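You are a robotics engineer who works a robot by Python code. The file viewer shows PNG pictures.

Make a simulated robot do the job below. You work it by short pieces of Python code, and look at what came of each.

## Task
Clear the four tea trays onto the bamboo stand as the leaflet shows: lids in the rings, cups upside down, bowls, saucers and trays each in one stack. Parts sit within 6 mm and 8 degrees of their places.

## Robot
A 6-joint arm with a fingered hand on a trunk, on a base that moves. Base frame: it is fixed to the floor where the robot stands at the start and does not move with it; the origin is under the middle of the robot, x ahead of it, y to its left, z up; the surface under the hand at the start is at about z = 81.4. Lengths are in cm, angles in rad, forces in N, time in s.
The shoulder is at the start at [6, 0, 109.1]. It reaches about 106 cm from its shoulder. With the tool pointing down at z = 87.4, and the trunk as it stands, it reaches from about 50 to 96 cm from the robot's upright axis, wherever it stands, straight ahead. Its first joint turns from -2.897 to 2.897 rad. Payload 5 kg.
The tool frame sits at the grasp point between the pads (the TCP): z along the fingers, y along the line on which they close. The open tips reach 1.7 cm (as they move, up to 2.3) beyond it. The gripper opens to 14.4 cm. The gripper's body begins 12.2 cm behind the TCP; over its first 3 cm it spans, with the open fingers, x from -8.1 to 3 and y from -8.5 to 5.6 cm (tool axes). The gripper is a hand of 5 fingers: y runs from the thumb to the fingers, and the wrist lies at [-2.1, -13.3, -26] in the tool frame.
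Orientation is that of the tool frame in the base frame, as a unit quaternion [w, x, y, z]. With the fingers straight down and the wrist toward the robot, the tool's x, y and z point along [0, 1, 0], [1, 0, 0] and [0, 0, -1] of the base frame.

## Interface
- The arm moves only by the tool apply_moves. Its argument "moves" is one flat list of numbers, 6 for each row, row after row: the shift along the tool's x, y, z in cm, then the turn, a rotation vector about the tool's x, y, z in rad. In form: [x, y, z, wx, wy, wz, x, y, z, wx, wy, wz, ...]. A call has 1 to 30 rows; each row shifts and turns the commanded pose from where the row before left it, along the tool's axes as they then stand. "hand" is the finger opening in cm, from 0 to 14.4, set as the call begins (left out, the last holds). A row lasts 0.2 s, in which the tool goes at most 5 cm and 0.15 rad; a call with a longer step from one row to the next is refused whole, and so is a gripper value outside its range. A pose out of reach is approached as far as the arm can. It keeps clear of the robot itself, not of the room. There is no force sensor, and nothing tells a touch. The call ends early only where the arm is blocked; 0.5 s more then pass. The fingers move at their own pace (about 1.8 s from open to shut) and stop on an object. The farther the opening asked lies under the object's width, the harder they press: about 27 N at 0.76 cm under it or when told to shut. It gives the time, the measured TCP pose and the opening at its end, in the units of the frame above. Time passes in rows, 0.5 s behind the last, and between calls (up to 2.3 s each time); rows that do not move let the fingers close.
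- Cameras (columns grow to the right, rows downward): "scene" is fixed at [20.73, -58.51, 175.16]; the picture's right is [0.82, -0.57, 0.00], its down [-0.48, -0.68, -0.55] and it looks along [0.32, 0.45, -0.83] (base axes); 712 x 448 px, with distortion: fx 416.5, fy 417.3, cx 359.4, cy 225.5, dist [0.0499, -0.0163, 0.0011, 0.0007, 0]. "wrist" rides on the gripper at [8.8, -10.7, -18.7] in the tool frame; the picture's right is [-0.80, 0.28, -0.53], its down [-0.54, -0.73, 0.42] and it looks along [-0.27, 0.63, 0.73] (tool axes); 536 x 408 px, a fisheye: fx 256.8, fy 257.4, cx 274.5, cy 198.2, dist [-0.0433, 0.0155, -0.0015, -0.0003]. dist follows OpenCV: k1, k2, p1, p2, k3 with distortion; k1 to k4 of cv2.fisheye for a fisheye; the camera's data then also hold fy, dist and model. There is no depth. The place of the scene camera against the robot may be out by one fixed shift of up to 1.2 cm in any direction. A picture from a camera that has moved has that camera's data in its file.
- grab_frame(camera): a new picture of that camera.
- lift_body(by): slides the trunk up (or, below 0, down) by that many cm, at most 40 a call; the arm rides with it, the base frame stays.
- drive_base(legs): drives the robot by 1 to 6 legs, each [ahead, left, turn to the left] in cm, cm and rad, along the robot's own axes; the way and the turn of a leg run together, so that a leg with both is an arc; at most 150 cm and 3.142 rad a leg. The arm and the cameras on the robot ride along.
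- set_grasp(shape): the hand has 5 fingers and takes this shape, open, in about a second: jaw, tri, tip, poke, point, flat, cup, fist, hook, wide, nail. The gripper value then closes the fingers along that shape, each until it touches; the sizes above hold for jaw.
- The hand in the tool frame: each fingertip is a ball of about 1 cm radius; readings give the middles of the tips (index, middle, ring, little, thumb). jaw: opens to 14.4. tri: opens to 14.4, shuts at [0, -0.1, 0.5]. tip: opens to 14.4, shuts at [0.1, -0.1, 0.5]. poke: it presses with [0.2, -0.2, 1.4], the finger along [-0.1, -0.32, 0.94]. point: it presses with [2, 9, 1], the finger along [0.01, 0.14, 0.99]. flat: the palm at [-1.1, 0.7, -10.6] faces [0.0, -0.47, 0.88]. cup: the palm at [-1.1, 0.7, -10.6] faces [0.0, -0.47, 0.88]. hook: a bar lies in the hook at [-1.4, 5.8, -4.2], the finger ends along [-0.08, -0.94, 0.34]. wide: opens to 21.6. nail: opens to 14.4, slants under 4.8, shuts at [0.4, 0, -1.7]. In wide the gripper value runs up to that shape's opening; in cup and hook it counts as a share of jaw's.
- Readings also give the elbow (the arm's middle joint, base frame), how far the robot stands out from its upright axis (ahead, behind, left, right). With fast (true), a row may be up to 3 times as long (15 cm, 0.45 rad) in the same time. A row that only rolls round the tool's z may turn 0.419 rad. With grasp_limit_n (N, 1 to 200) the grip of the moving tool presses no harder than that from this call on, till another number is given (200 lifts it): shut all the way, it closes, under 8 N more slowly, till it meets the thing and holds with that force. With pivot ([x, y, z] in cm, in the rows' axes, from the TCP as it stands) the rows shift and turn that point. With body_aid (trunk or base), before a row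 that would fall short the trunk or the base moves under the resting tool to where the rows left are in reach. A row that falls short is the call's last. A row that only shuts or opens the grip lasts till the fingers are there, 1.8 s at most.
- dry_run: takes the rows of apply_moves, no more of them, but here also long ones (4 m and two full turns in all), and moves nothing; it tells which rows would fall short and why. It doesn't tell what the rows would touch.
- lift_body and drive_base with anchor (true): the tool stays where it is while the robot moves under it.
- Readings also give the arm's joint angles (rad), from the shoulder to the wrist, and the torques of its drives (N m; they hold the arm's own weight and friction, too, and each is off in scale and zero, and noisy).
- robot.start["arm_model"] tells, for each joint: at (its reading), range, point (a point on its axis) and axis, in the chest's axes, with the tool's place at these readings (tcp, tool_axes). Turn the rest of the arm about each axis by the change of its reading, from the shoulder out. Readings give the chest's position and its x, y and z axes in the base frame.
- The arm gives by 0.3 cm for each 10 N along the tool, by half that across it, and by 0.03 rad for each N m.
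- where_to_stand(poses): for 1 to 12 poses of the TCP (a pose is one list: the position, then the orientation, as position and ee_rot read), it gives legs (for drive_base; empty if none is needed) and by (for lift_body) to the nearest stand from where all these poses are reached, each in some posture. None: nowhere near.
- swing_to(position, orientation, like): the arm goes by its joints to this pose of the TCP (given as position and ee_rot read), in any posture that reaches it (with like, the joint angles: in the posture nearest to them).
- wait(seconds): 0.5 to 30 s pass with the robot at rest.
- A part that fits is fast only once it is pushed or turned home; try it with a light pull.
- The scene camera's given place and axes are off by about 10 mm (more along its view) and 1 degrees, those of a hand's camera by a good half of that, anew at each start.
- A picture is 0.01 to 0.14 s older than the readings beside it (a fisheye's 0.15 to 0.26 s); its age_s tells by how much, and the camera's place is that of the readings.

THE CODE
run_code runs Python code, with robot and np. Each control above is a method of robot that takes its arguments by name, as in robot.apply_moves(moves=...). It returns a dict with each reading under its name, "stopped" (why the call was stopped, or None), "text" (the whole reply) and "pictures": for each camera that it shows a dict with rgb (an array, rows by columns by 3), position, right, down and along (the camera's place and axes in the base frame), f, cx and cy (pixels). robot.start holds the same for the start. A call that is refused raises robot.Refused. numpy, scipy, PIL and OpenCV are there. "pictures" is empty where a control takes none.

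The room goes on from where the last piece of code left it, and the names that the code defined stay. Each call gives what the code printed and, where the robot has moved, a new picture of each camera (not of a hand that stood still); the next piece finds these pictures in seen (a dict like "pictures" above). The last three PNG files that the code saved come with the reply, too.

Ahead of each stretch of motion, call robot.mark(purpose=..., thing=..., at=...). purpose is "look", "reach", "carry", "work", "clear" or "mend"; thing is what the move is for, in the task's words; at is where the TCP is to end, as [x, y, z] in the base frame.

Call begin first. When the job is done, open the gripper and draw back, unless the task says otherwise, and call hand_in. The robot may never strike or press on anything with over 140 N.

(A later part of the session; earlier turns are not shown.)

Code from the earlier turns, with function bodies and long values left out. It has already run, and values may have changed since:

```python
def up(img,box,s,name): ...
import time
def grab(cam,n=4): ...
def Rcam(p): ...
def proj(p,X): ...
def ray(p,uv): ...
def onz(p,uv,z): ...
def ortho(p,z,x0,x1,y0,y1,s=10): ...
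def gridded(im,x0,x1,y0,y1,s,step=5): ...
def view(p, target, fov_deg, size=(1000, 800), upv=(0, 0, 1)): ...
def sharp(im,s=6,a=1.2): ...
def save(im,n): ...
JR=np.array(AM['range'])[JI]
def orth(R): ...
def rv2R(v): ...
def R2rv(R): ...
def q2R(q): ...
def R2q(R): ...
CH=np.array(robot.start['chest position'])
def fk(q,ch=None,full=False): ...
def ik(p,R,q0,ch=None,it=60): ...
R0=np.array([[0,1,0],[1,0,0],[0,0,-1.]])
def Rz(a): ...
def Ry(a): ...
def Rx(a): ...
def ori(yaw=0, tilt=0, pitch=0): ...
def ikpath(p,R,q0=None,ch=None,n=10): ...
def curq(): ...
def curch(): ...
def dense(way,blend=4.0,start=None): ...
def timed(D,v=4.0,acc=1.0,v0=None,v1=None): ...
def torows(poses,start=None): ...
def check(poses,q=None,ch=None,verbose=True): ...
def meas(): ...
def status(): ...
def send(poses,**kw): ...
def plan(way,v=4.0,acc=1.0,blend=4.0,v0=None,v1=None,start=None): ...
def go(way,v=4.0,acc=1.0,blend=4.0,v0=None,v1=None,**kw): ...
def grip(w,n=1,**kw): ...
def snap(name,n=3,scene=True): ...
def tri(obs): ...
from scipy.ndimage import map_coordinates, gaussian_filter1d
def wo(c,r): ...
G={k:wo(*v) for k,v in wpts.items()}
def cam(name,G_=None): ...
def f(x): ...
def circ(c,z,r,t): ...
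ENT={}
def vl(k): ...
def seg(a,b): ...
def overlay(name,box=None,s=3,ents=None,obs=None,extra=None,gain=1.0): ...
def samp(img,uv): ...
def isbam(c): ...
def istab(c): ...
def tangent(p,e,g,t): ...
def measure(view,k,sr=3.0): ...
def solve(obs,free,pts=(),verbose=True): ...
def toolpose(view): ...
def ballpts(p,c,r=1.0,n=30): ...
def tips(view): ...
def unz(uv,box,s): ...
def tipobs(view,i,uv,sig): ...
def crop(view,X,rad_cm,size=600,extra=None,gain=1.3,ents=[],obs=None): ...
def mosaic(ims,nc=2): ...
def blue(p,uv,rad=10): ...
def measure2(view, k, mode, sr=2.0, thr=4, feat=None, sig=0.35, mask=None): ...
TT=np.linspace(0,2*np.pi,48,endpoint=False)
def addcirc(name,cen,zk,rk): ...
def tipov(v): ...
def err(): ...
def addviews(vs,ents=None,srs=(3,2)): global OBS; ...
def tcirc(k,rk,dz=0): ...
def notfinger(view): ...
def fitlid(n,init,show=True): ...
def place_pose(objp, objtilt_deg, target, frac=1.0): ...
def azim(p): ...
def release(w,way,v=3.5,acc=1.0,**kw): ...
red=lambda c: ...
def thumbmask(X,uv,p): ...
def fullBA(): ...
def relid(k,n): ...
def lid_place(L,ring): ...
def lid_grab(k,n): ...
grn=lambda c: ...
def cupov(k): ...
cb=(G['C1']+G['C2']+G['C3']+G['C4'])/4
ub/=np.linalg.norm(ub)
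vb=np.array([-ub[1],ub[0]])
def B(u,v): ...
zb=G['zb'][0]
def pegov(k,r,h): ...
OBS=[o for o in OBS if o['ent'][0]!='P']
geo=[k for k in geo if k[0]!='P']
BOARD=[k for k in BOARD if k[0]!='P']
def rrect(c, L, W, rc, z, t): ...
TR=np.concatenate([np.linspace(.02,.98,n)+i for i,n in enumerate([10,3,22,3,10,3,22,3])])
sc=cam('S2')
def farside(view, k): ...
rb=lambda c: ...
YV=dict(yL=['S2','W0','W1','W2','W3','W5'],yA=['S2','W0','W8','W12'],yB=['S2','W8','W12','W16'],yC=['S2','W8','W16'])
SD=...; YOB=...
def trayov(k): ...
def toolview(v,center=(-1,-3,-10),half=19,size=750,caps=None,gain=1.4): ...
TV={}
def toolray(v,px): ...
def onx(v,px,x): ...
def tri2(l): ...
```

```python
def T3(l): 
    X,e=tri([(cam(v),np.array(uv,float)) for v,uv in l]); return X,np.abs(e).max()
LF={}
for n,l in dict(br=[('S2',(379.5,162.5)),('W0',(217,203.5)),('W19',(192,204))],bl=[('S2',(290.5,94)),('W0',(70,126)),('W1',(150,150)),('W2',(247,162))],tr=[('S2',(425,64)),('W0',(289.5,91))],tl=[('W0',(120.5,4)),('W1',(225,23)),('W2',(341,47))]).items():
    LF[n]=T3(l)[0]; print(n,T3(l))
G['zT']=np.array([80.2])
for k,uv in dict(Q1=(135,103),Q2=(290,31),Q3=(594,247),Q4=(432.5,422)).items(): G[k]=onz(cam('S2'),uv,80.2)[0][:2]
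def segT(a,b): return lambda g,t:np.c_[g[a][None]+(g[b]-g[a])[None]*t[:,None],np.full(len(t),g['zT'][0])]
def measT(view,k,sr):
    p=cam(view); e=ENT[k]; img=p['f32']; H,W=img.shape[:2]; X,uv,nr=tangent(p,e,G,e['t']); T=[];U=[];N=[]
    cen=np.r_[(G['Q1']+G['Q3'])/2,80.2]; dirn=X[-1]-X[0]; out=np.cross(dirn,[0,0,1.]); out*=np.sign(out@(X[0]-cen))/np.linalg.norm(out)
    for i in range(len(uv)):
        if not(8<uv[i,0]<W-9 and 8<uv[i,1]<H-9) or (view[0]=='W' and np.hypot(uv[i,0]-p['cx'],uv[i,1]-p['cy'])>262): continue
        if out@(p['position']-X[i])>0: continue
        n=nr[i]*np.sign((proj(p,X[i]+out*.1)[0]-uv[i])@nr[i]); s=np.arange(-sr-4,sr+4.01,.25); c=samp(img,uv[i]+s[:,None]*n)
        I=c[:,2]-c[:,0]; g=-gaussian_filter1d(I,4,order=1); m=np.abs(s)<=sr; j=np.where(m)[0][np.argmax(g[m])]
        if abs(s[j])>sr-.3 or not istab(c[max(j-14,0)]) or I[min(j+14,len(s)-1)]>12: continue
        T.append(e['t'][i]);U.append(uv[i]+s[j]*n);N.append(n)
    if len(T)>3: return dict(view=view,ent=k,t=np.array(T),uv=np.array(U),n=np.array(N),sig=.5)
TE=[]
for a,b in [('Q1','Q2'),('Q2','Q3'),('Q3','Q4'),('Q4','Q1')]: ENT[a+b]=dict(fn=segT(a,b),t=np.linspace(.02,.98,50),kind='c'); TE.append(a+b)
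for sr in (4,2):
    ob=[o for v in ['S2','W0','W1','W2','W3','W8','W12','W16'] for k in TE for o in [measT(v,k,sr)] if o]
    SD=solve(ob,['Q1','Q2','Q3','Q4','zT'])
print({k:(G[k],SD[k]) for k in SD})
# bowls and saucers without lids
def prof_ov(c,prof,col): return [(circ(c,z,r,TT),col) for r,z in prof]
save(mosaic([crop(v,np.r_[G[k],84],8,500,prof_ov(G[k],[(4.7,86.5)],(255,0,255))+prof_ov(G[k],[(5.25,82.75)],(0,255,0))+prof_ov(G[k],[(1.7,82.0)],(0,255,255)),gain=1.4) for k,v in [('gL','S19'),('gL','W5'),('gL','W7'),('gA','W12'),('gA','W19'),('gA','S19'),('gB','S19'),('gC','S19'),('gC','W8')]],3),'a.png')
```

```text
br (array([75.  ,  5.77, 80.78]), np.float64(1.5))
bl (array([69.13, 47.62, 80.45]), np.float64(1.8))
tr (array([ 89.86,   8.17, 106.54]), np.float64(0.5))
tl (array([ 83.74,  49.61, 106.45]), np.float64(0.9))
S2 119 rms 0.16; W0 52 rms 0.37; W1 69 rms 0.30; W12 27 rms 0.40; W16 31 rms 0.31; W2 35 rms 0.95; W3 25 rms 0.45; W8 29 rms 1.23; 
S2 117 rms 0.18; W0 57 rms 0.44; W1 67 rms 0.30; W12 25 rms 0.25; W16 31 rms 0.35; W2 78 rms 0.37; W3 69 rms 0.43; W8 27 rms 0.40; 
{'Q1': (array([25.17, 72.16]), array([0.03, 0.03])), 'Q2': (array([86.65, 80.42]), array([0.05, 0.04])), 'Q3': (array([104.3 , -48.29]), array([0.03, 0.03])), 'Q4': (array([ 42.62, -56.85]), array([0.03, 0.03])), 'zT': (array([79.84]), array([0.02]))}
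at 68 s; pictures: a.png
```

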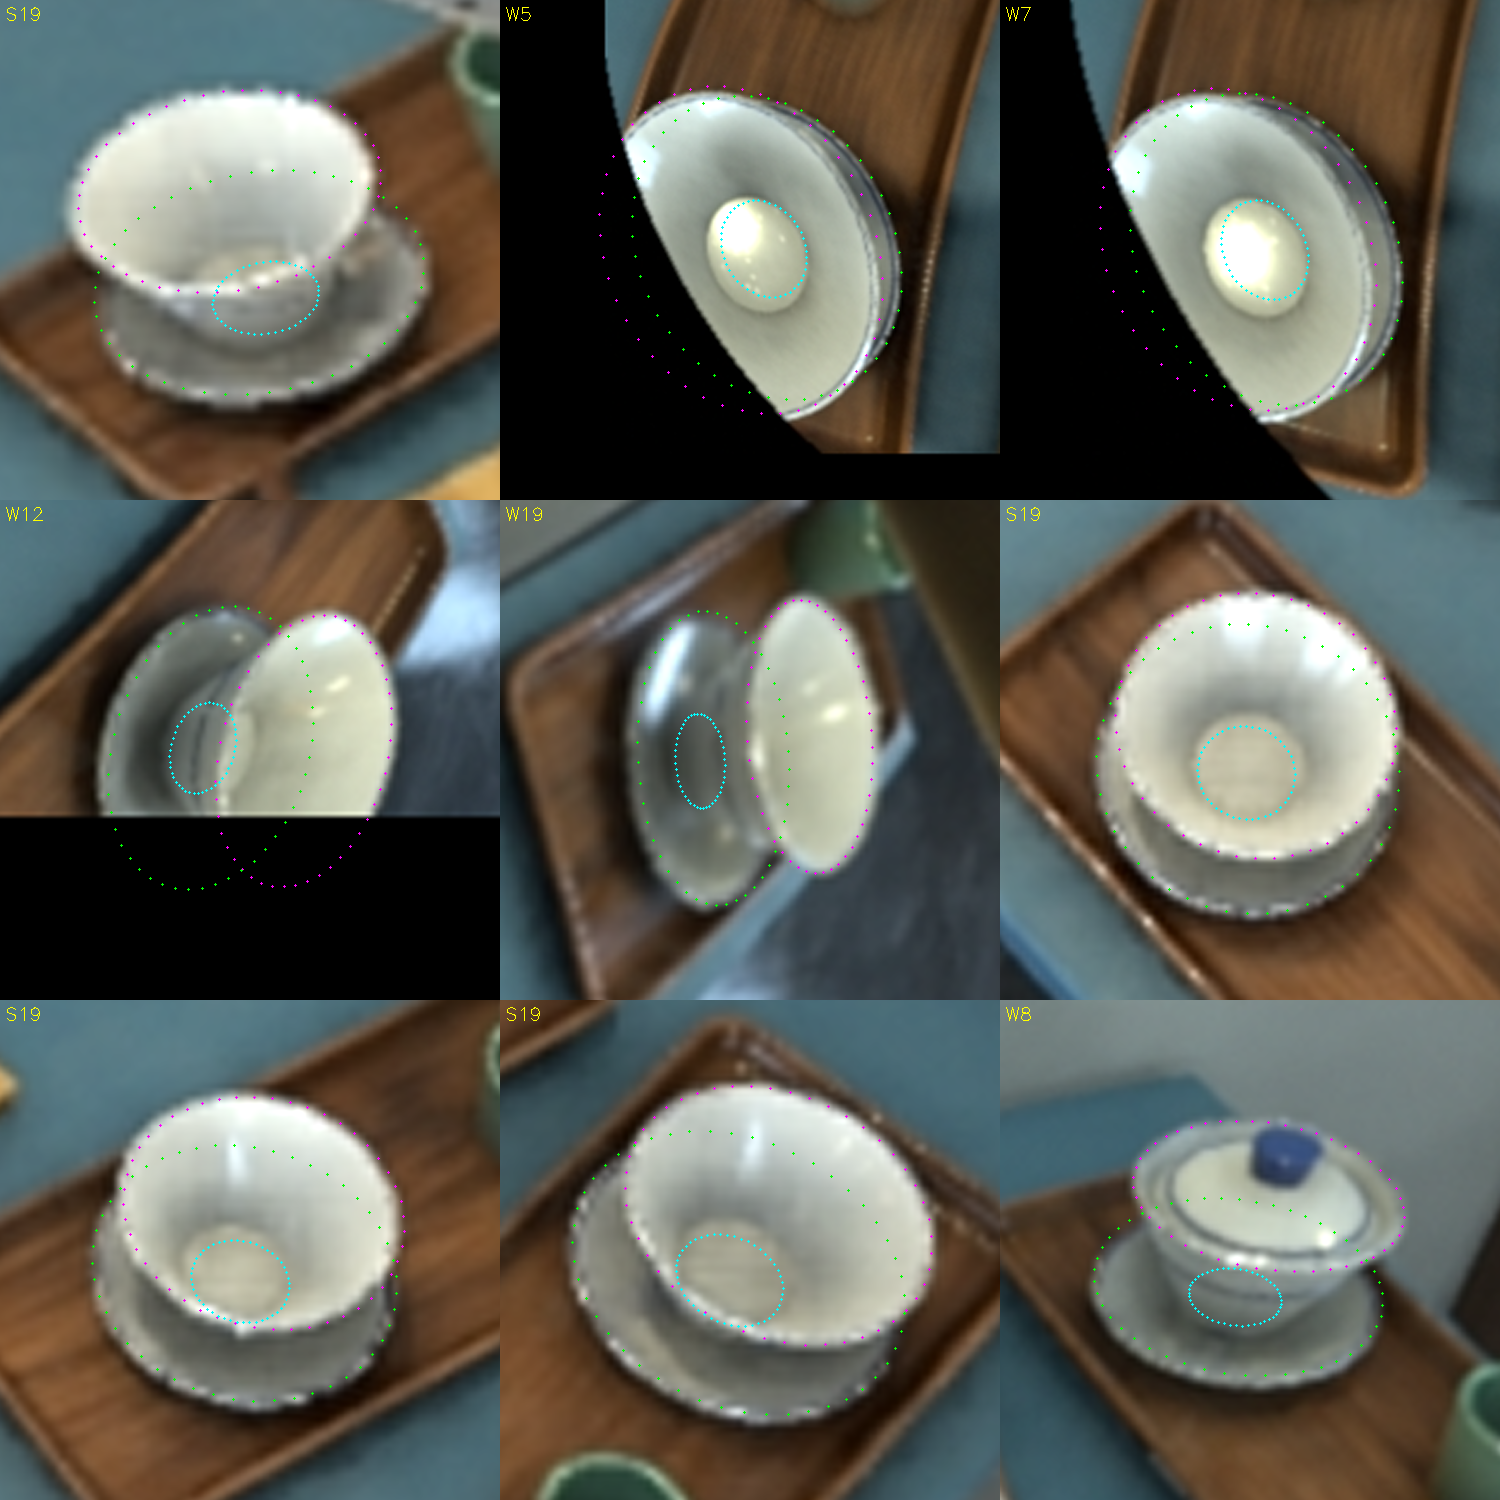

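```python
def handcaps(w,shape='tri'):
    h=w/2+1.0; e=h-3.45
    C=[]
    def ch(name,pts):
        for (a,ra),(b,rb_) in zip(pts[:-1],pts[1:]): C.append((name,np.array(a,float),ra,np.array(b,float),rb_))
    dz=-1.3-0.2*max(e,0)
    ch('index',[((1.25,h,.6),1.0),((1.25,h+2.25-.25*max(e,0),.6+dz),1.1),((1.1,7.3+.35*e,-4.4-.12*max(e,0)),1.25),((.9,5.5,-9.5),1.4)])
    ch('middle',[((-1.25,h,.55),1.0),((-1.3,h+2.25-.25*max(e,0),.6+dz),1.1),((-1.4,7.4+.35*e,-4.4-.12*max(e,0)),1.25),((-1.3,5.7,-9.5),1.4)])
    ch('thumb',[((0,-h-.15,.5),1.05),((.1,-h-1.85+.3*max(e,0),-2.2),1.25),((.5,-6.2-.35*e,-6.9),1.6),((1,-4.9,-12),2.0),((0,-5,-15),2.5)])
    ch('ring',[((-3.6,4.5,-10),1.3),((-3.8,3.2,-4.7),1.2),((-3.6,0,-5.2),1.1),((-3.5,-1,-7.8),1.0)])
    ch('little',[((-6.2,2.6,-11),1.3),((-6.1,2.2,-5.3),1.2),((-5.6,-.8,-6.3),1.1),((-5.2,-1.2,-8.8),1.0)])
    ch('palm',[((-6.5,2.1,-12.1),1.7),((-6.5,-3.7,-15.6),1.7)])
    ch('palm',[((1.0,3.8,-11.5),2.),((.5,-5,-17),2.3)])
    ch('wrist',[((-2.05,-8,-18.9),4.2),((-2.1,-13.3,-26),5.6)])
    ch('camera',[((9.3,-11.7,-19.9),2.3),((9.3,-11.7,-19.9),2.3)])
    ch('camera',[((9.3,-11.7,-19.9),.9),((2,-9.5,-20),.9)])
    return C
_HS={}
def handsph(w,shape='tri'):
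    key=(round(w,2),shape)
    if key not in _HS:
        P=[];R_=[];N=[]
        for n,a,ra,b,rb_ in handcaps(w,shape):
            k=max(1,int(np.ceil(np.linalg.norm(b-a)/(.55*min(ra,rb_))))+1)
            for s in np.linspace(0,1,k): P.append(a+(b-a)*s);R_.append(ra+(rb_-ra)*s);N.append(n)
        _HS[key]=(np.array(P),np.array(R_),N)
    return _HS[key]
def sd_poly(r,z,poly):
    P=np.array(poly,float); Q=np.roll(P,-1,0); X=np.c_[r,z][:,None,:]; E=Q-P
    t=np.clip(((X-P)*E).sum(-1)/(E*E).sum(-1),0,1); d=np.linalg.norm(X-P-t[...,None]*E,axis=-1).min(1)
    c=((P[:,1]>z[:,None])!=(Q[:,1]>z[:,None]))&(r[:,None]<(E[:,0])*(z[:,None]-P[:,1])/(E[:,1]+1e-12)+P[:,0])
    return np.where(c.sum(1)%2==1,-d,d)
def rev(c,z0,poly):
    c=np.array(c[:2],float); poly=[(-.5 if r==0 else r,z) for r,z in poly]
    return lambda X:sd_poly(np.hypot(X[:,0]-c[0],X[:,1]-c[1]),X[:,2]-z0,poly)
def sbox(c,R,h):
    c=np.array(c,float); h=np.array(h,float)
    def f(X):
        d=np.abs((X-c)@R)-h; return np.linalg.norm(np.maximum(d,0),axis=1)+np.minimum(d.max(1),0)
    return f
def stray(c,z0):
    c=np.array(c,float); R=Rz(c[2])
    def f(X):
        l=(X-np.r_[c[:2],0])@R; d=np.abs(l[:,:2])-[13.75-1.55,6.65-1.55]
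        o=np.linalg.norm(np.maximum(d,0),axis=1)+np.minimum(d.max(1),0)-1.55
        return sd_poly(o,X[:,2]-z0,[(-9,0),(-.9,0),(0,1.5),(0,1.75),(-.5,1.75),(-1.25,.5),(-9,.5)])
    return f
ZT=80.1; ZF=80.6; YB=np.degrees(np.arctan2(vb[1],vb[0]))
LIDP=[(0,0),(3.95,0),(3.95,.45),(3.5,.78),(2.2,1.42),(1.0,1.75),(1.15,2.95),(0,2.95)]
CUPP=[(0,0),(1.85,0),(2.3,4.5),(0,4.5)]; CUPI=[(0,0),(2.3,0),(1.85,4.5),(0,4.5)]
BOWLP=[(0,0),(2.0,0),(2.2,.6),(3.4,2.5),(4.0,4.3),(4.8,5.3),(4.8,5.55),(0,5.55)]
SAUP=[(0,0),(2.8,0),(5.35,1.7),(5.35,2.05),(0,2.05)]
ENV={}
ENV['table']=sbox(np.r_[(G['Q1']+G['Q3'])/2,ZT-2],Rz(YB),(31.2,65.1,2))
ENV['board']=sbox(np.r_[cb,zb-1],Rz(YB),(16,25.45,1))
ENV['wall']=sbox(np.r_[(G['Q2']+G['Q3'])/2+vb*10.5,100],Rz(YB),(10,200,100))
e1=LF['bl']-LF['br']; e1[2]=0; e1/=np.linalg.norm(e1); e2=(LF['tl']+LF['tr']-LF['bl']-LF['br'])/2; e2-=e1*(e1@e2); hl=np.linalg.norm(e2); e2/=hl
ENV['leaflet']=sbox((LF['tl']+LF['tr']+LF['bl']+LF['br'])/4,np.c_[e1,e2,np.cross(e1,e2)],(21.3,hl/2+.4,.4))
ENV['leafoot']=sbox(np.r_[(LF['bl']+LF['br'])[:2]/2+vb*10,ZT],Rz(YB),(10,21.3,.4))
for i in range(1,5):
    ENV['lid%d'%i]=rev(G['R%d'%i],zb,LIDP); ENV['P%d'%i]=rev(G['P%d'%i],zb,[(0,0),(1.1,0),(1.1,2.85),(0,2.85)])
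for i in range(1,7): ENV['T%d'%i]=rev(G['T%d'%i],zb,[(0,0),(.43,0),(.43,5.5),(0,5.5)])
for i in range(1,4): ENV['S%d'%i]=rev(G['S%d'%i],zb,[(0,0),(.43,0),(.43,3.8),(0,3.8)])
ENV['RB']=rev(G['RB'],zb,[(2.3,0),(3,0),(3,.65),(2.3,.65)])
for k in 'LABC':
    ENV['y'+k]=stray(G['y'+k],ZT); ENV['c'+k]=rev(G['c'+k],ZF,CUPP); ENV['b'+k]=rev(G['g'+k],81.05,BOWLP); ENV['s'+k]=rev(G['g'+k],ZF,SAUP)
def clear(p,R,w,skip=(),env=None,shape='tri',q=None,ch=None,extra=None):
    P,r,N=handsph(w,shape); X=p+P@R.T
    if q is not None:
        _,_,pts,_=fk(q,ch,True); A=np.array([pts[2]+(pts[4]-pts[2])*s for s in np.linspace(0,1,10)])
        X=np.r_[X,A]; r=np.r_[r,np.full(10,6.)]; N=N+['arm']*10
    if extra is not None:
        X=np.r_[X,p+extra[0]@R.T]; r=np.r_[r,extra[1]]; N=N+['held']*len(extra[1])
    best=(99,None,None)
    for k,f in (env or ENV).items():
        if k in skip: continue
        d=f(X)-r; i=np.argmin(d)
        if d[i]<best[0]: best=(round(float(d[i]),2),k,N[i])
    return best
GC=np.array([0,0,.55])
def at_gc(X,R): return np.array(X,float)-R@GC
QN=np.array([0,.5,1.8,-1.,.6,1.2])
def iks(p,R,ch=None,n=14,seed=0):
    rng=np.random.default_rng(seed); out=[]
    for i in range(n):
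        q0=np.r_[-np.radians(azim(p)),.5,1.7,rng.uniform(-2.5,2.5),rng.uniform(-2,2),rng.uniform(-2.5,2.5)]
        q,e,sv=ik(p,R,q0,ch,40)
        if e<1e-3 and not any(np.abs(q-o).max()<.05 for o in out): out.append(q)
    return out
t=time.time()
for k in 'LABC':
    print('--- cup',k,'azim',round(azim(G['c'+k])))
    for tilt in (34,-50):
        for off in range(-75,76,15):
            R=ori(azim(G['c'+k])+off,tilt); p=at_gc(np.r_[G['c'+k],ZF+2.7],R)
            c=clear(p,R,6.0,skip=['c'+k])
            if c[0]>0.1: print(tilt,off,c,[q.round(2).tolist() for q in iks(p,R,n=8) if q[4]>0])
print(time.time()-t)
```

```text
--- cup L azim 43
34 -15 (1.0, 'yL', 'middle') [[-0.51, 0.7, 1.76, 1.59, 0.52, -1.46]]
34 0 (1.0, 'yL', 'middle') [[-0.46, 0.8, 1.58, 1.15, 0.76, -1.37]]
34 15 (1.0, 'yL', 'middle') [[-0.44, 0.93, 1.34, 0.84, 1.04, -1.4]]
34 30 (1.0, 'yL', 'middle') [[-0.44, 1.09, 1.03, 0.57, 1.36, -1.48]]
34 45 (0.9, 'yL', 'middle') [[-0.46, 1.35, 0.53, 0.3, 1.76, -1.6]]
34 60 (0.18, 'leaflet', 'wrist') []
-50 -75 (0.71, 'yL', 'index') []
-50 -60 (0.71, 'yL', 'index') []
-50 -45 (0.71, 'yL', 'index') []
-50 -30 (0.26, 'bL', 'thumb') [[-1.07, 1.19, 0.89, -1.55, 1.65, 0.45]]
-50 60 (0.28, 'yL', 'index') []
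--- cup A azim -45
--- cup B azim -17
34 -45 (0.56, 'bB', 'little') [[0.33, 0.87, 1.43, -1.71, 0.1, 2.57]]
34 -30 (0.65, 'yB', 'middle') [[0.42, 0.92, 1.35, 1.3, 0.21, -0.71]]
34 75 (0.16, 'yB', 'middle') []
--- cup C azim -34
34 30 (0.64, 'yC', 'middle') []
-50 75 (0.42, 'bA', 'camera') []
2.8824477195739746
at 68 s; pictures: none, as the robot has not moved
```

```python
for i in range(1,5):
    k='P%d'%i; print('--- peg',k,'azim',round(azim(G[k])))
    env=dict(ENV)
    for j in range(1,5):
        if j!=i: env['cup%d'%j]=rev(G['P%d'%j],zb,CUPI)
    for tilt in (42,-52):
        for off in range(-90,91,15):
            R=ori(YB+off,tilt); p=at_gc(np.r_[G[k],zb+2.9],R)
            c=min(clear(p,R,5.6,skip=[k],env=env),clear(p,R,4,skip=[k],env=env)); c2=min(clear(p,R,5.6,skip=[k]),clear(p,R,4,skip=[k]))
            if c2[0]>-.2: print(tilt,off,c,c2,[q.round(2).tolist() for q in iks(p,R,n=8) if q[4]>0])
```

```text
--- peg P1 azim 33
42 -90 (0.19, 'cup2', 'index') (1.06, 'board', 'middle') []
42 -75 (-0.83, 'cup2', 'middle') (0.5, 'P2', 'middle') []
42 -60 (-1.15, 'cup2', 'middle') (0.48, 'P2', 'middle') [[-0.89, 0.44, 2.33, -2.01, 0.94, -2.87]]
42 -45 (-0.2, 'cup2', 'middle') (0.93, 'T1', 'thumb') []
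42 -30 (-1.0, 'cup2', 'ring') (0.16, 'T1', 'thumb') []
42 45 (0.59, 'lid1', 'ring') (0.59, 'lid1', 'ring') [[-0.15, 0.73, 1.75, 0.86, 1.23, -1.71]]
42 60 (0.11, 'lid1', 'ring') (0.11, 'lid1', 'ring') [[-0.18, 0.86, 1.51, 0.58, 1.46, -1.76]]
-52 -75 (0.88, 'board', 'index') (0.88, 'board', 'index') []
-52 -60 (0.88, 'board', 'index') (0.88, 'board', 'index') []
-52 -45 (0.35, 'lid1', 'index') (0.35, 'lid1', 'index') [[-0.84, 1.2, 0.87, -1.62, 2.35, 0.38]]
-52 45 (0.27, 'T1', 'thumb') (0.27, 'T1', 'thumb') [[-0.94, 0.48, 2.27, -2.33, 0.96, 1.36]]
-52 60 (0.88, 'board', 'index') (0.88, 'board', 'index') [[-0.82, 0.41, 2.4, -2.81, 0.89, 1.57]]
-52 75 (0.88, 'board', 'index') (0.88, 'board', 'index') []
-52 90 (0.88, 'board', 'index') (0.88, 'board', 'index') []
--- peg P2 azim 24
42 -90 (0.24, 'cup3', 'index') (1.06, 'board', 'middle') []
42 -75 (-0.79, 'cup3', 'middle') (0.54, 'P3', 'middle') [[-0.8, 0.42, 2.36, -1.88, 1.02, -2.88]]
42 -60 (-1.15, 'cup3', 'middle') (0.51, 'P3', 'middle') []
42 -45 (-0.18, 'cup3', 'middle') (1.01, 'T2', 'ring') []
42 45 (0.59, 'lid2', 'ring') (0.59, 'lid2', 'ring') [[0.02, 0.75, 1.72, 0.7, 1.35, -1.79]]
42 60 (0.11, 'lid2', 'ring') (0.11, 'lid2', 'ring') [[-0.03, 0.86, 1.5, 0.45, 1.57, -1.86]]
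-52 -75 (0.13, 'cup1', 'thumb') (0.88, 'board', 'index') [[-0.59, 1.26, 0.76, -1.78, 2.79, 0.2]]
-52 -60 (-0.36, 'cup1', 'thumb') (0.88, 'board', 'index') [[-0.67, 1.13, 0.99, -1.55, 2.36, 0.47]]
-52 -45 (-0.03, 'cup1', 'thumb') (0.35, 'lid2', 'index') [[-0.74, 1.01, 1.23, -1.48, 2.05, 0.62]]
-52 0 (0.09, 'lid2', 'index') (0.09, 'lid2', 'index') [[-0.88, 0.66, 1.9, -1.66, 1.34, 0.99]]
-52 15 (0.44, 'lid2', 'index') (0.44, 'lid2', 'index') [[-0.88, 0.56, 2.11, -1.87, 1.16, 1.14]]
-52 30 (0.67, 'cup1', 'index') (0.88, 'board', 'index') [[-0.84, 0.46, 2.29, -2.19, 1.03, 1.32]]
-52 45 (-0.68, 'cup1', 'index') (0.88, 'board', 'index') [[-0.75, 0.39, 2.44, -2.62, 0.96, 1.51]]
-52 90 (0.21, 'cup1', 'middle') (0.43, 'T1', 'index') []
--- peg P3 azim 14
42 -90 (0.18, 'cup4', 'index') (0.89, 'T2', 'middle') [[-0.68, 0.43, 2.35, -1.77, 1.07, -2.9]]
42 -60 (-1.15, 'cup4', 'middle') (0.48, 'P4', 'middle') []
42 -45 (-0.21, 'cup4', 'middle') (1.06, 'board', 'middle') []
42 -30 (-1.0, 'cup4', 'ring') (0.17, 'P4', 'little') [[0.03, 0.33, 2.55, 2.47, 0.81, -2.22]]
42 60 (0.11, 'lid3', 'ring') (0.11, 'lid3', 'ring') [[0.12, 0.9, 1.43, 0.3, 1.71, -1.96]]
-52 -75 (0.18, 'cup2', 'thumb') (0.88, 'board', 'index') [[-0.47, 1.11, 1.03, -1.52, 2.39, 0.51]]
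-52 -60 (-0.32, 'cup2', 'thumb') (0.88, 'board', 'index') [[-0.55, 1.0, 1.24, -1.46, 2.11, 0.64]]
-52 -45 (-0.01, 'cup2', 'thumb') (0.35, 'lid3', 'index') [[-0.62, 0.89, 1.46, -1.45, 1.85, 0.75]]
-52 0 (0.1, 'lid3', 'index') (0.1, 'lid3', 'index') [[-0.73, 0.57, 2.09, -1.8, 1.22, 1.11]]
-52 75 (-0.73, 'cup2', 'index') (0.29, 'T2', 'thumb') []
-52 90 (0.26, 'cup2', 'middle') (0.88, 'board', 'index') []
--- peg P4 azim 3
42 -90 (-0.08, 'T2', 'thumb') (-0.08, 'T2', 'thumb') [[-0.43, 0.37, 2.46, -2.02, 0.98, -2.8]]
42 -75 (0.7, 'T2', 'thumb') (0.7, 'T2', 'thumb') []
42 -60 (1.06, 'board', 'middle') (1.06, 'board', 'middle') []
42 -45 (1.06, 'board', 'middle') (1.06, 'board', 'middle') []
42 -30 (1.06, 'board', 'middle') (1.06, 'board', 'middle') [[0.31, 0.37, 2.47, 2.09, 0.83, -2.1]]
42 0 (0.21, 'lid4', 'middle') (0.21, 'lid4', 'middle') [[0.42, 0.54, 2.12, 1.2, 1.04, -1.84]]
42 60 (0.02, 'S1', 'little') (0.02, 'S1', 'little') [[0.26, 0.97, 1.29, 0.13, 1.87, -2.06]]
-52 -75 (0.12, 'cup3', 'thumb') (0.88, 'board', 'index') [[-0.35, 1.03, 1.18, -1.47, 2.19, 0.61]]
-52 -60 (-0.36, 'cup3', 'thumb') (0.54, 'S1', 'index') [[-0.42, 0.92, 1.4, -1.45, 1.92, 0.72]]
-52 0 (0.09, 'lid4', 'index') (0.09, 'lid4', 'index') [[-0.54, 0.5, 2.23, -1.98, 1.12, 1.23]]
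-52 15 (0.44, 'lid4', 'index') (0.44, 'lid4', 'index') [[-0.48, 0.41, 2.4, -2.33, 1.02, 1.4]]
-52 30 (0.56, 'T3', 'thumb') (0.56, 'T3', 'thumb') [[-0.35, 0.35, 2.54, -2.8, 0.98, 1.58]]
-52 45 (-0.69, 'cup3', 'index') (0.88, 'board', 'index') []
-52 60 (-1.44, 'cup3', 'index') (0.16, 'P3', 'index') []
at 68 s; pictures: none, as the robot has not moved
```

```python
def near_env(c,rad=40): 
    X=np.array([np.r_[c[:2],84]]); return {k:f for k,f in ENV.items() if f(X)[0]<rad}
for k in 'LABC':
    print('--- cup',k,'azim',round(azim(G['c'+k])))
    env=near_env(G['c'+k])
    for tilt in (27,-42):
        for off in range(-80,81,10):
            R=ori(azim(G['c'+k])+off,tilt); cs=[]
            for h in (2.8,3.15):
                p=at_gc(np.r_[G['c'+k],ZF+h],R); cs.append(min(clear(p,R,5.8,skip=['c'+k],env=env),clear(p,R,4.2,skip=['c'+k],env=env)))
            if cs[1][0]>0.15: print(tilt,off,cs,[q.round(2).tolist() for q in iks(p,R,n=12)])
```

```text
1, 1.11, 0.63, -1.3]]
27 10 [(1.23, 'yL', 'middle'), (1.58, 'yL', 'middle')] [[-0.48, 0.81, 1.48, -1.8, -0.81, 2.22], [-0.48, 0.81, 1.48, 0.92, 0.81, -1.34]]
27 20 [(1.23, 'yL', 'middle'), (1.58, 'yL', 'middle')] [[-0.47, 0.89, 1.33, -1.85, -1.0, 2.27], [-0.47, 0.89, 1.33, 0.75, 1.0, -1.41]]
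27 30 [(1.23, 'yL', 'middle'), (1.58, 'yL', 'middle')] [[-0.47, 0.99, 1.15, -1.88, -1.21, 2.32], [-0.47, 0.99, 1.15, 0.6, 1.21, -1.49]]
27 40 [(1.23, 'yL', 'middle'), (1.58, 'yL', 'middle')] [[-0.47, 1.1, 0.94, -1.88, -1.42, 2.38], [-0.47, 1.1, 0.94, 0.44, 1.42, -1.58]]
27 50 [(1.07, 'yL', 'middle'), (1.39, 'yL', 'middle')] [[-0.48, 1.26, 0.65, -1.84, -1.68, 2.48], [-0.48, 1.26, 0.65, 0.28, 1.68, -1.69]]
27 60 [(0.93, 'yL', 'middle'), (1.24, 'yL', 'middle')] []
27 70 [(0.86, 'yL', 'middle'), (1.17, 'yL', 'middle')] []
27 80 [(0.64, 'leaflet', 'wrist'), (0.82, 'leaflet', 'wrist')] []
-42 -80 [(0.93, 'yL', 'index'), (1.28, 'yL', 'index')] []
-42 -70 [(0.93, 'yL', 'index'), (1.28, 'yL', 'index')] []
-42 -60 [(0.93, 'yL', 'index'), (1.28, 'yL', 'index')] []
-42 -50 [(0.93, 'yL', 'index'), (1.28, 'yL', 'index')] []
-42 -40 [(0.9, 'bL', 'thumb'), (0.79, 'bL', 'thumb')] [[-1.03, 1.21, 0.78, 2.74, -1.73, -1.6], [-1.03, 1.21, 0.78, -1.46, 1.73, 0.48]]
-42 40 [(0.49, 'yL', 'index'), (0.83, 'yL', 'index')] [[-0.82, 0.59, 1.94, 0.36, -0.38, -1.07]]
-42 50 [(0.51, 'yL', 'index'), (0.84, 'yL', 'index')] [[-0.75, 0.58, 1.95, -0.24, -0.4, -0.64], [-0.75, 0.58, 1.95, 2.7, 0.4, 2.3]]
-42 60 [(0.6, 'yL', 'index'), (0.92, 'yL', 'index')] [[-0.67, 0.59, 1.94, -0.72, -0.49, -0.29], [-0.67, 0.59, 1.94, 2.17, 0.49, 2.6]]
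-42 70 [(0.77, 'yL', 'index'), (1.1, 'yL', 'index')] [[-0.61, 0.62, 1.9, -1.06, -0.62, -0.06], [-0.61, 0.62, 1.9, 1.76, 0.62, 2.76]]
-42 80 [(0.28, 'bL', 'index'), (0.54, 'bL', 'index')] [[-0.55, 0.65, 1.82, -1.3, -0.77, 0.09], [-0.55, 0.65, 1.82, 1.44, 0.77, 2.83]]
--- cup A azim -45
27 -80 [(0.48, 'yA', 'middle'), (0.74, 'yA', 'middle')] [[0.57, 0.61, 1.85, 2.07, -0.81, -0.12], [0.57, 0.61, 1.85, -1.49, 0.81, 2.6]]
27 -70 [(0.13, 'yA', 'middle'), (0.44, 'yA', 'middle')] [[0.63, 0.57, 1.93, 1.83, -0.64, -0.16], [0.63, 0.57, 1.93, -1.63, 0.64, 2.66]]
27 -60 [(-0.01, 'yA', 'middle'), (0.34, 'yA', 'middle')] [[0.69, 0.54, 1.98, 1.55, -0.48, -0.15], [0.69, 0.54, 1.98, -1.83, 0.48, 2.75]]
27 -50 [(-0.02, 'yA', 'middle'), (0.33, 'yA', 'middle')] [[0.76, 0.53, 2.0, 1.17, -0.32, -0.03], [0.76, 0.53, 2.0, -2.13, 0.32, 2.95]]
27 -40 [(-0.02, 'yA', 'middle'), (0.33, 'yA', 'middle')] [[0.83, 0.53, 2.0, 0.51, -0.21, 0.38]]
27 -30 [(-0.01, 'yA', 'middle'), (0.34, 'yA', 'middle')] [[0.89, 0.55, 1.97, 2.53, 0.2, -2.02], [0.89, 0.55, 1.97, -0.52, -0.2, 1.22]]
27 -20 [(-0.02, 'yA', 'middle'), (0.33, 'yA', 'middle')] [[0.95, 0.58, 1.91, 1.83, 0.31, -1.56], [0.95, 0.58, 1.91, -1.16, -0.31, 1.74]]
27 -10 [(-0.01, 'yA', 'middle'), (0.34, 'yA', 'middle')] [[1.0, 0.62, 1.83, -1.46, -0.46, 1.96], [1.0, 0.62, 1.83, 1.45, 0.46, -1.42]]
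27 0 [(-0.02, 'yA', 'middle'), (0.33, 'yA', 'middle')] [[1.03, 0.68, 1.73, -1.64, -0.63, 2.07], [1.03, 0.68, 1.73, 1.19, 0.63, -1.4]]
27 10 [(-0.02, 'yA', 'middle'), (0.33, 'yA', 'middle')] [[1.06, 0.74, 1.61, -1.75, -0.8, 2.13], [1.06, 0.74, 1.61, 0.98, 0.8, -1.43]]
27 20 [(-0.01, 'yA', 'middle'), (0.34, 'yA', 'middle')] [[1.07, 0.82, 1.47, -1.82, -0.98, 2.18], [1.07, 0.82, 1.47, 0.8, 0.98, -1.48]]
27 30 [(-0.02, 'yA', 'middle'), (0.33, 'yA', 'middle')] [[1.07, 0.9, 1.31, -1.86, -1.17, 2.23], [1.07, 0.9, 1.31, 0.64, 1.17, -1.55]]
27 40 [(-0.02, 'yA', 'middle'), (0.33, 'yA', 'middle')] [[1.06, 1.0, 1.13, -1.88, -1.36, 2.27], [1.06, 1.0, 1.13, 0.49, 1.36, -1.64]]
27 50 [(-0.01, 'yA', 'middle'), (0.33, 'yA', 'middle')] [[1.05, 1.11, 0.92, -1.87, -1.58, 2.33], [1.05, 1.11, 0.92, 0.34, 1.58, -1.74]]
27 60 [(-0.02, 'yA', 'middle'), (0.33, 'yA', 'middle')] [[1.03, 1.27, 0.63, -1.82, -1.84, 2.43], [1.03, 1.27, 0.63, 0.17, 1.84, -1.87]]
27 70 [(-0.02, 'yA', 'middle'), (0.33, 'yA', 'middle')] []
27 80 [(-0.02, 'yA', 'middle'), (0.33, 'yA', 'middle')] []
--- cup B azim -17
27 -50 [(0.56, 'bB', 'little'), (0.67, 'bB', 'little')] [[0.28, 0.88, 1.35, 2.23, -0.34, -1.12], [0.28, 0.88, 1.35, -1.08, 0.34, 1.85]]
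27 -40 [(1.04, 'yB', 'middle'), (1.36, 'yB', 'middle')] [[0.33, 0.88, 1.35, 2.62, -0.19, -1.74], [0.33, 0.88, 1.35, -0.61, 0.19, 1.3]]
27 -30 [(0.9, 'yB', 'middle'), (1.15, 'yB', 'middle')] [[0.38, 0.91, 1.3, 0.38, 0.2, 0.15], [0.38, 0.91, 1.3, -2.66, -0.2, -2.89]]
27 -20 [(0.47, 'yB', 'middle'), (0.76, 'yB', 'middle')] [[0.42, 0.95, 1.22, -2.24, -0.36, 2.91], [0.42, 0.95, 1.22, 0.73, 0.36, -0.41]]
27 -10 [(0.19, 'yB', 'middle'), (0.49, 'yB', 'middle')] [[0.46, 1.02, 1.1, -2.12, -0.56, 2.77], [0.46, 1.02, 1.1, 0.74, 0.56, -0.66]]
27 0 [(0.02, 'yB', 'middle'), (0.36, 'yB', 'middle')] [[0.49, 1.11, 0.92, -2.08, -0.78, 2.73], [0.49, 1.11, 0.92, 0.66, 0.78, -0.82]]
27 10 [(-0.02, 'yB', 'middle'), (0.33, 'yB', 'middle')] [[0.51, 1.26, 0.65, -2.05, -1.04, 2.77], [0.51, 1.26, 0.65, 0.53, 1.04, -0.93]]
27 20 [(-0.02, 'yB', 'middle'), (0.33, 'yB', 'middle')] []
27 30 [(-0.02, 'yB', 'middle'), (0.33, 'yB', 'middle')] []
27 40 [(-0.02, 'yB', 'middle'), (0.33, 'yB', 'middle')] []
27 50 [(-0.02, 'yB', 'middle'), (0.33, 'yB', 'middle')] []
27 60 [(0.04, 'yB', 'middle'), (0.37, 'yB', 'middle')] []
27 70 [(0.23, 'yB', 'middle'), (0.53, 'yB', 'middle')] []
27 80 [(0.53, 'yB', 'middle'), (0.82, 'yB', 'middle')] []
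-42 40 [(-0.03, 'yB', 'index'), (0.26, 'yB', 'index')] [[0.24, 0.88, 1.41, 0.8, -0.12, -1.67], [0.24, 0.88, 1.41, -2.4, 0.12, 1.42]]
-42 50 [(0.07, 'bB', 'thumb'), (0.32, 'bB', 'thumb')] [[0.29, 0.86, 1.43, -0.92, -0.16, -0.07], [0.29, 0.86, 1.43, 2.14, 0.16, 2.99]]
-42 60 [(0.24, 'bB', 'thumb'), (0.49, 'bB', 'thumb')] [[0.35, 0.87, 1.41, -1.35, -0.35, 0.3]]
-42 70 [(0.46, 'yB', 'index'), (0.77, 'yB', 'index')] [[0.41, 0.9, 1.35, -1.52, -0.55, 0.44], [0.41, 0.9, 1.35, 1.34, 0.55, -2.99]]
-42 80 [(0.36, 'yB', 'index'), (0.69, 'yB', 'index')] [[0.45, 0.96, 1.26, -1.62, -0.76, 0.52]]
--- cup C azim -34
27 -80 [(0.39, 'yC', 'middle'), (0.67, 'yC', 'middle')] [[0.44, 0.92, 1.28, 2.34, -0.9, -0.47], [0.44, 0.92, 1.28, -1.27, 0.9, 2.2]]
27 -70 [(0.11, 'yC', 'middle'), (0.43, 'yC', 'middle')] [[0.48, 0.86, 1.38, 2.21, -0.69, -0.59], [0.48, 0.86, 1.38, -1.29, 0.69, 2.19]]
27 -60 [(-0.01, 'yC', 'middle'), (0.34, 'yC', 'middle')] [[0.53, 0.83, 1.45, 2.09, -0.5, -0.74], [0.53, 0.83, 1.45, -1.3, 0.5, 2.15]]
27 -50 [(-0.02, 'yC', 'middle'), (0.33, 'yC', 'middle')] [[0.58, 0.81, 1.48, 2.04, -0.31, -0.94], [0.58, 0.81, 1.48, -1.25, 0.31, 2.04]]
27 -40 [(-0.02, 'yC', 'middle'), (0.33, 'yC', 'middle')] [[0.64, 0.82, 1.47, 2.34, -0.13, -1.49], [0.64, 0.82, 1.47, -0.86, 0.13, 1.58]]
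27 -30 [(-0.02, 'yC', 'middle'), (0.33, 'yC', 'middle')] [[0.69, 0.84, 1.43, 0.63, 0.14, -0.07]]
27 -20 [(-0.02, 'yC', 'middle'), (0.33, 'yC', 'middle')] [[0.73, 0.88, 1.36, -2.07, -0.32, 2.72], [0.73, 0.88, 1.36, 0.91, 0.32, -0.58]]
27 -10 [(-0.02, 'yC', 'middle'), (0.33, 'yC', 'middle')] [[0.77, 0.93, 1.25, -2.01, -0.52, 2.62], [0.77, 0.93, 1.25, 0.87, 0.51, -0.78]]
27 0 [(-0.0, 'yC', 'middle'), (0.34, 'yC', 'middle')] [[0.8, 1.01, 1.1, -2.0, -0.73, 2.6], [0.8, 1.01, 1.1, 0.76, 0.73, -0.92]]
27 10 [(0.14, 'yC', 'middle'), (0.45, 'yC', 'middle')] [[0.83, 1.12, 0.9, -2.0, -0.96, 2.62], [0.83, 1.12, 0.9, 0.64, 0.96, -1.03]]
27 20 [(0.43, 'yC', 'middle'), (0.71, 'yC', 'middle')] [[0.84, 1.3, 0.58, -1.98, -1.23, 2.71], [0.84, 1.3, 0.58, 0.48, 1.23, -1.11]]
27 30 [(0.85, 'yC', 'middle'), (0.93, 'bC', 'index')] []
27 40 [(0.14, 'bC', 'index'), (0.17, 'bC', 'index')] []
-42 -20 [(-0.12, 'yC', 'index'), (0.17, 'yC', 'index')] [[0.34, 1.52, 0.21, 2.64, -1.54, -2.12], [0.34, 1.51, 0.22, -1.4, 1.54, 0.13]]
-42 -10 [(0.18, 'yC', 'index'), (0.46, 'yC', 'index')] [[0.35, 1.19, 0.82, 2.39, -1.16, -2.09], [0.35, 1.19, 0.82, -1.39, 1.16, 0.42]]
-42 70 [(0.32, 'bC', 'middle'), (0.32, 'bC', 'middle')] [[0.71, 0.84, 1.48, -1.41, -0.55, 0.31]]
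-42 80 [(0.93, 'yC', 'index'), (1.09, 'bC', 'middle')] [[0.76, 0.89, 1.39, -1.55, -0.75, 0.42]]
at 68 s; pictures: none, as the robot has not moved
```

```python
def oc(yaw,tilt,pitch=0): return Rz(yaw)@R0@Rx(pitch)@Ry(tilt)
def jm(q): return np.minimum(q-JR[:,0],JR[:,1]-q).min()
print('platform corners',[onz(cam('S2'),uv,z)[0] for uv in [(215,293),(160,205)] for z in (84,90)])
CH20=CH+[0,0,-20]
res=[]
t=time.time()
for u in np.arange(-16,18,2.):
  for v in np.arange(-12,0,2.):
    c=B(u,v)
    if min(ENV[k](np.array([np.r_[c,83]]))[0] for k in ENV if k[0] in 'TPS' or k=='RB')<4: continue
    for off in (-30,-15,0,15,30):
        cs=[]
        for tilt,pitch,h in [(-53,-7,2.15),(-25,-6,2.3),(20,-6,2.3),(45,-6,2.05)]:
            R=oc(YB+off,tilt,pitch); p=at_gc(np.r_[c,zb+h],R); cs.append(clear(p,R,6.2,skip=['board','wall','cA','cB','cC','bB','bC','sB','sC','yC','leafoot']))
        res.append((min(cs),u,v,off))
res.sort(key=lambda x:-x[0][0])
for r_ in res[:30]: print(r_)
print(time.time()-t)
```

```text
platform corners [array([18.51, -7.18, 84.  ]), array([ 18.73, -10.62,  90.  ]), array([17.22, 24.  , 84.  ]), array([17.53, 18.46, 90.  ])]
((1.52, 'T3', 'palm'), np.float64(-12.0), np.float64(-12.0), 15)
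((1.22, 'T3', 'palm'), np.float64(-12.0), np.float64(-12.0), 30)
((1.14, 'T4', 'little'), np.float64(-12.0), np.float64(-12.0), 0)
((1.13, 'RB', 'middle'), np.float64(10.0), np.float64(-8.0), -30)
((1.0, 'T3', 'palm'), np.float64(-12.0), np.float64(-10.0), 15)
((0.77, 'T6', 'index'), np.float64(-14.0), np.float64(-10.0), 15)
((0.75, 'T3', 'palm'), np.float64(-10.0), np.float64(-12.0), 30)
((0.73, 'T3', 'palm'), np.float64(-10.0), np.float64(-8.0), 15)
((0.72, 'RB', 'middle'), np.float64(14.0), np.float64(-12.0), 0)
((0.71, 'RB', 'little'), np.float64(12.0), np.float64(-8.0), -15)
((0.7, 'T6', 'index'), np.float64(-14.0), np.float64(-12.0), 15)
((0.7, 'P2', 'index'), np.float64(-12.0), np.float64(-6.0), -15)
((0.68, 'RB', 'middle'), np.float64(14.0), np.float64(-12.0), -30)
((0.66, 'T6', 'index'), np.float64(-14.0), np.float64(-12.0), 30)
((0.64, 'RB', 'little'), np.float64(10.0), np.float64(-8.0), 15)
((0.57, 'T4', 'palm'), np.float64(-14.0), np.float64(-12.0), 0)
((0.57, 'T2', 'ring'), np.float64(-8.0), np.float64(-8.0), 15)
((0.57, 'T3', 'middle'), np.float64(4.0), np.float64(-12.0), 30)
((0.56, 'RB', 'little'), np.float64(16.0), np.float64(-12.0), 30)
((0.53, 'RB', 'little'), np.float64(12.0), np.float64(-8.0), 15)
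((0.51, 'RB', 'middle'), np.float64(14.0), np.float64(-12.0), -15)
((0.49, 'T6', 'index'), np.float64(-16.0), np.float64(-12.0), 0)
((0.49, 'T2', 'palm'), np.float64(-12.0), np.float64(-10.0), 30)
((0.49, 'T3', 'ring'), np.float64(-6.0), np.float64(-12.0), 0)
((0.49, 'T3', 'index'), np.float64(10.0), np.float64(-12.0), 0)
((0.49, 'RB', 'little'), np.float64(12.0), np.float64(-10.0), 0)
((0.48, 'RB', 'little'), np.float64(10.0), np.float64(-6.0), -30)
((0.46, 'T5', 'thumb'), np.float64(-16.0), np.float64(-12.0), -15)
((0.46, 'RB', 'little'), np.float64(10.0), np.float64(-10.0), 15)
((0.44, 'RB', 'middle'), np.float64(12.0), np.float64(-10.0), -30)
7.727874517440796
at 68 s; pictures: none, as the robot has not moved
```

```python
def swingtest(u,v,off,dz):
    ch=CH+[0,0,dz]; c=B(u,v)
    R=oc(YB+off,0,-6); p=at_gc(np.r_[c,zb+2.2],R)
    q0,e,_=ik(p,R,np.array([-np.radians(azim(c)),0,2.3,0,.6,0]),ch)
    Q={0:q0}; E=e
    for sgn,lim in((1,45),(-1,53)):
        q=q0
        for t in np.linspace(0,lim,10)[1:]:
            R=oc(YB+off,sgn*t,-6); q,e,_=ik(at_gc(np.r_[c,zb+2.2],R),R,q,ch); Q[sgn*t]=q; E=max(E,e)
    A=np.array([Q[k] for k in sorted(Q)])
    return E,A
for u,v,off in [(10,-8,-30),(11,-7,-20),(-12,-10,15),(-12,-12,15),(-11,-7,0)]:
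    for dz in (-15,-22,-30):
        E,A=swingtest(u,v,off,dz); print((u,v,off),dz,'err %.3f'%E,'q5min %.2f'%A[:,4].min(),'elbow max %.2f'%A[:,2].max(),'dq %.2f'%np.abs(np.diff(A,axis=0)).max(),A[0],A[-1])
for dz in (-15,-22,-30):
    ch=CH+[0,0,dz]
    for k,off in [('L',0),('A',-10),('A',10),('B',-35),('B',-20),('C',10),('C',-10)]:
        R=oc(azim(G['c'+k])+off,31,-3); p=at_gc(np.r_[G['c'+k],ZF+3.1],R); print(dz,k,off,ik(p,R,np.array([-np.radians(azim(p)),.7,1.4,.5,.8,-.8]),ch)[:2])
    for k,off in [('P4',20),('P3',-55),('P3',0),('P2',25),('P1',55),('P1',-55)]:
        R=oc(YB+off,-51,-3); p=at_gc(np.r_[G[k],zb+2.9],R); print(dz,k,off,ik(p,R,np.array([-np.radians(azim(p)),.7,1.4,-1.3,1.2,.8]),ch)[:2])
```

```text
(10, -8, -30) -15 err 0.437 q5min 0.24 elbow max 2.57 dq 0.64 [-0.61  0.2   2.21 -1.63  1.65  0.86] [ 0.64 -0.31  2.57  1.41  0.92 -1.6 ]
(10, -8, -30) -22 err 0.230 q5min 0.48 elbow max 2.57 dq 0.35 [-0.61  0.07  2.17 -1.65  1.76  0.65] [ 0.64 -0.48  2.57  1.16  0.94 -1.26]
(10, -8, -30) -30 err 0.000 q5min 0.73 elbow max 2.54 dq 0.24 [-0.61 -0.04  2.07 -1.7   1.88  0.41] [ 0.64 -0.6   2.54  0.91  1.02 -0.96]
(11, -7, -20) -15 err 0.123 q5min 0.27 elbow max 2.57 dq 0.57 [-0.6   0.12  2.33 -1.7   1.5   0.9 ] [ 0.69 -0.09  2.57  1.22  1.09 -1.71]
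(11, -7, -20) -22 err 0.000 q5min 0.52 elbow max 2.52 dq 0.31 [-0.6  -0.03  2.28 -1.68  1.58  0.68] [ 0.68 -0.27  2.52  1.04  1.13 -1.44]
(11, -7, -20) -30 err 0.000 q5min 0.77 elbow max 2.41 dq 0.23 [-0.6  -0.14  2.18 -1.68  1.68  0.43] [ 0.68 -0.4   2.41  0.86  1.22 -1.19]
(-12, -10, 15) -15 err 0.115 q5min 0.28 elbow max 2.57 dq 0.53 [-1.19  0.09  2.37 -1.72  1.47  0.92] [ 0.13 -0.07  2.56  1.17  1.13 -1.73]
(-12, -10, 15) -22 err 0.000 q5min 0.53 elbow max 2.51 dq 0.31 [-1.19 -0.06  2.31 -1.69  1.55  0.69] [ 0.13 -0.25  2.5   1.    1.18 -1.47]
(-12, -10, 15) -30 err 0.000 q5min 0.78 elbow max 2.39 dq 0.24 [-1.19 -0.18  2.21 -1.68  1.65  0.43] [ 0.13 -0.38  2.39  0.84  1.27 -1.23]
(-12, -12, 15) -15 err 0.242 q5min 0.31 elbow max 2.57 dq 0.50 [-1.24  0.06  2.4  -1.7   1.51  0.92] [ 0.14 -0.13  2.57  1.15  1.14 -1.73]
(-12, -12, 15) -22 err 0.000 q5min 0.56 elbow max 2.56 dq 0.30 [-1.24 -0.09  2.34 -1.68  1.6   0.68] [ 0.14 -0.31  2.55  0.98  1.2  -1.47]
(-12, -12, 15) -30 err 0.000 q5min 0.81 elbow max 2.44 dq 0.24 [-1.24 -0.21  2.24 -1.69  1.71  0.43] [ 0.14 -0.44  2.44  0.81  1.3  -1.23]
(-11, -7, 0) -15 err 0.210 q5min 0.18 elbow max 2.57 dq 0.73 [-1.07  0.25  2.15 -1.66  1.62  0.84] [ 0.07 -0.17  2.57  1.49  0.9  -1.66]
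(-11, -7, 0) -22 err 0.050 q5min 0.43 elbow max 2.57 dq 0.36 [-1.07  0.12  2.1  -1.66  1.71  0.64] [ 0.07 -0.35  2.57  1.24  0.89 -1.3 ]
(-11, -7, 0) -30 err 0.000 q5min 0.67 elbow max 2.47 dq 0.24 [-1.07  0.02  2.01 -1.7   1.82  0.41] [ 0.07 -0.49  2.47  0.97  0.96 -0.97]
-15 L 0 (array([-0.47,  0.52,  1.6 ,  0.89,  0.8 , -1.08]), np.float64(3.435275451847475e-08))
-15 A -10 (array([ 1.03,  0.37,  1.83,  1.06,  0.59, -1.03]), np.float64(2.226851357908165e-07))
-15 A 10 (array([ 1.09,  0.53,  1.58,  0.8 ,  1.  , -1.25]), np.float64(2.6080707105660846e-07))
-15 B -35 (array([0.37, 0.66, 1.37, 0.03, 0.28, 0.56]), np.float64(5.042140499117359e-08))
-15 B -20 (array([ 0.44,  0.73,  1.26,  0.6 ,  0.49, -0.31]), np.float64(2.4071257533574196e-07))
-15 C 10 (array([ 0.85,  0.95,  0.87,  0.57,  1.14, -0.96]), np.float64(5.604117363934631e-07))
-15 C -10 (array([ 0.8 ,  0.73,  1.27,  0.73,  0.67, -0.66]), np.float64(9.574767706254242e-09))
-15 P4 20 (array([-0.44, -0.07,  2.47, -2.05,  0.77,  1.04]), np.float64(5.427654111420901e-07))
-15 P3 -55 (array([-0.59,  0.73,  1.33, -1.65,  2.27,  0.42]), np.float64(2.1568096722219032e-08))
-15 P3 0 (array([-0.73,  0.22,  2.12, -1.69,  1.3 ,  0.79]), np.float64(1.1710589689041449e-07))
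-15 P2 25 (array([-0.86,  0.12,  2.26, -1.82,  1.03,  0.88]), np.float64(2.123484492633245e-06))
-15 P1 55 (array([-0.85,  0.01,  2.38, -2.21,  0.62,  1.16]), np.float64(1.3315563105746787e-07))
-15 P1 -55 (array([-0.75,  1.67,  0.03, -2.86,  2.86, -3.  ]), np.float64(2.493036399876287))
-22 L 0 (array([-0.47,  0.44,  1.54,  0.72,  0.89, -0.92]), np.float64(5.012724882938247e-09))
-22 A -10 (array([ 1.03,  0.28,  1.76,  0.81,  0.67, -0.79]), np.float64(1.080871891319348e-07))
-22 A 10 (array([ 1.09,  0.46,  1.51,  0.67,  1.09, -1.12]), np.float64(5.966678058959926e-08))
-22 B -35 (array([ 0.37,  0.6 ,  1.3 , -0.05,  0.44,  0.55]), np.float64(6.353835458073105e-08))
-22 B -20 (array([ 0.44,  0.67,  1.18,  0.41,  0.62, -0.16]), np.float64(8.465558515258464e-07))
-22 C 10 (array([ 0.85,  0.92,  0.76,  0.46,  1.26, -0.86]), np.float64(7.0152035213837785e-06))
-22 C -10 (array([ 0.8 ,  0.67,  1.19,  0.56,  0.78, -0.51]), np.float64(3.122137683197476e-08))
-22 P4 20 (array([-0.44, -0.22,  2.4 , -1.75,  0.73,  0.69]), np.float64(1.6064969935203944e-06))
-22 P3 -55 (array([-0.59,  0.66,  1.27, -1.79,  2.43,  0.2 ]), np.float64(4.1371739908664884e-07))
-22 P3 0 (array([-0.73,  0.11,  2.06, -1.63,  1.36,  0.59]), np.float64(5.3897373597291827e-08))
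-22 P2 25 (array([-0.86, -0.01,  2.2 , -1.68,  1.06,  0.64]), np.float64(1.5685440261841286e-06))
-22 P1 55 (array([-0.85, -0.12,  2.32, -1.84,  0.55,  0.77]), np.float64(4.957087351016086e-07))
-22 P1 -55 (array([-0.75,  1.43,  0.33, -2.86,  2.86, -2.87]), np.float64(2.4243949376178144))
-30 L 0 (array([-0.47,  0.39,  1.41,  0.56,  1.02, -0.77]), np.float64(1.5683919725965842e-07))
-30 A -10 (array([ 1.03,  0.22,  1.64,  0.58,  0.81, -0.59]), np.float64(7.451509822672562e-07))
-30 A 10 (array([ 1.09,  0.41,  1.39,  0.54,  1.22, -0.99]), np.float64(2.623523750416032e-07))
-30 B -35 (array([ 0.37,  0.56,  1.16, -0.12,  0.65,  0.52]), np.float64(4.5313817494475695e-08))
-30 B -20 (array([ 0.44,  0.65,  1.03,  0.23,  0.81, -0.07]), np.float64(4.416183475131777e-08))
-30 C 10 (array([ 0.85,  0.99,  0.45,  0.31,  1.48, -0.76]), np.float64(2.03395270371375e-06))
-30 C -10 (array([ 0.8 ,  0.64,  1.04,  0.38,  0.94, -0.39]), np.float64(3.200856614537845e-07))
-30 P4 20 (array([-0.44, -0.32,  2.28, -1.46,  0.77,  0.31]), np.float64(2.5718071078961716e-06))
-30 P3 -55 (array([-0.59,  0.61,  1.14, -2.03,  2.67, -0.13]), np.float64(1.429391793001633e-07))
-30 P3 0 (array([-0.73,  0.02,  1.95, -1.59,  1.45,  0.36]), np.float64(8.999611515576155e-08))
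-30 P2 25 (array([-0.86, -0.11,  2.09, -1.55,  1.12,  0.37]), np.float64(9.454493361294563e-07))
-30 P1 55 (array([-0.85, -0.23,  2.2 , -1.42,  0.57,  0.29]), np.float64(1.2037546214553033e-06))
-30 P1 -55 (array([-0.76,  1.49,  0.03, -2.86,  2.86, -3.  ]), np.float64(2.3239552668328196))
at 68 s; pictures: none, as the robot has not moved
```

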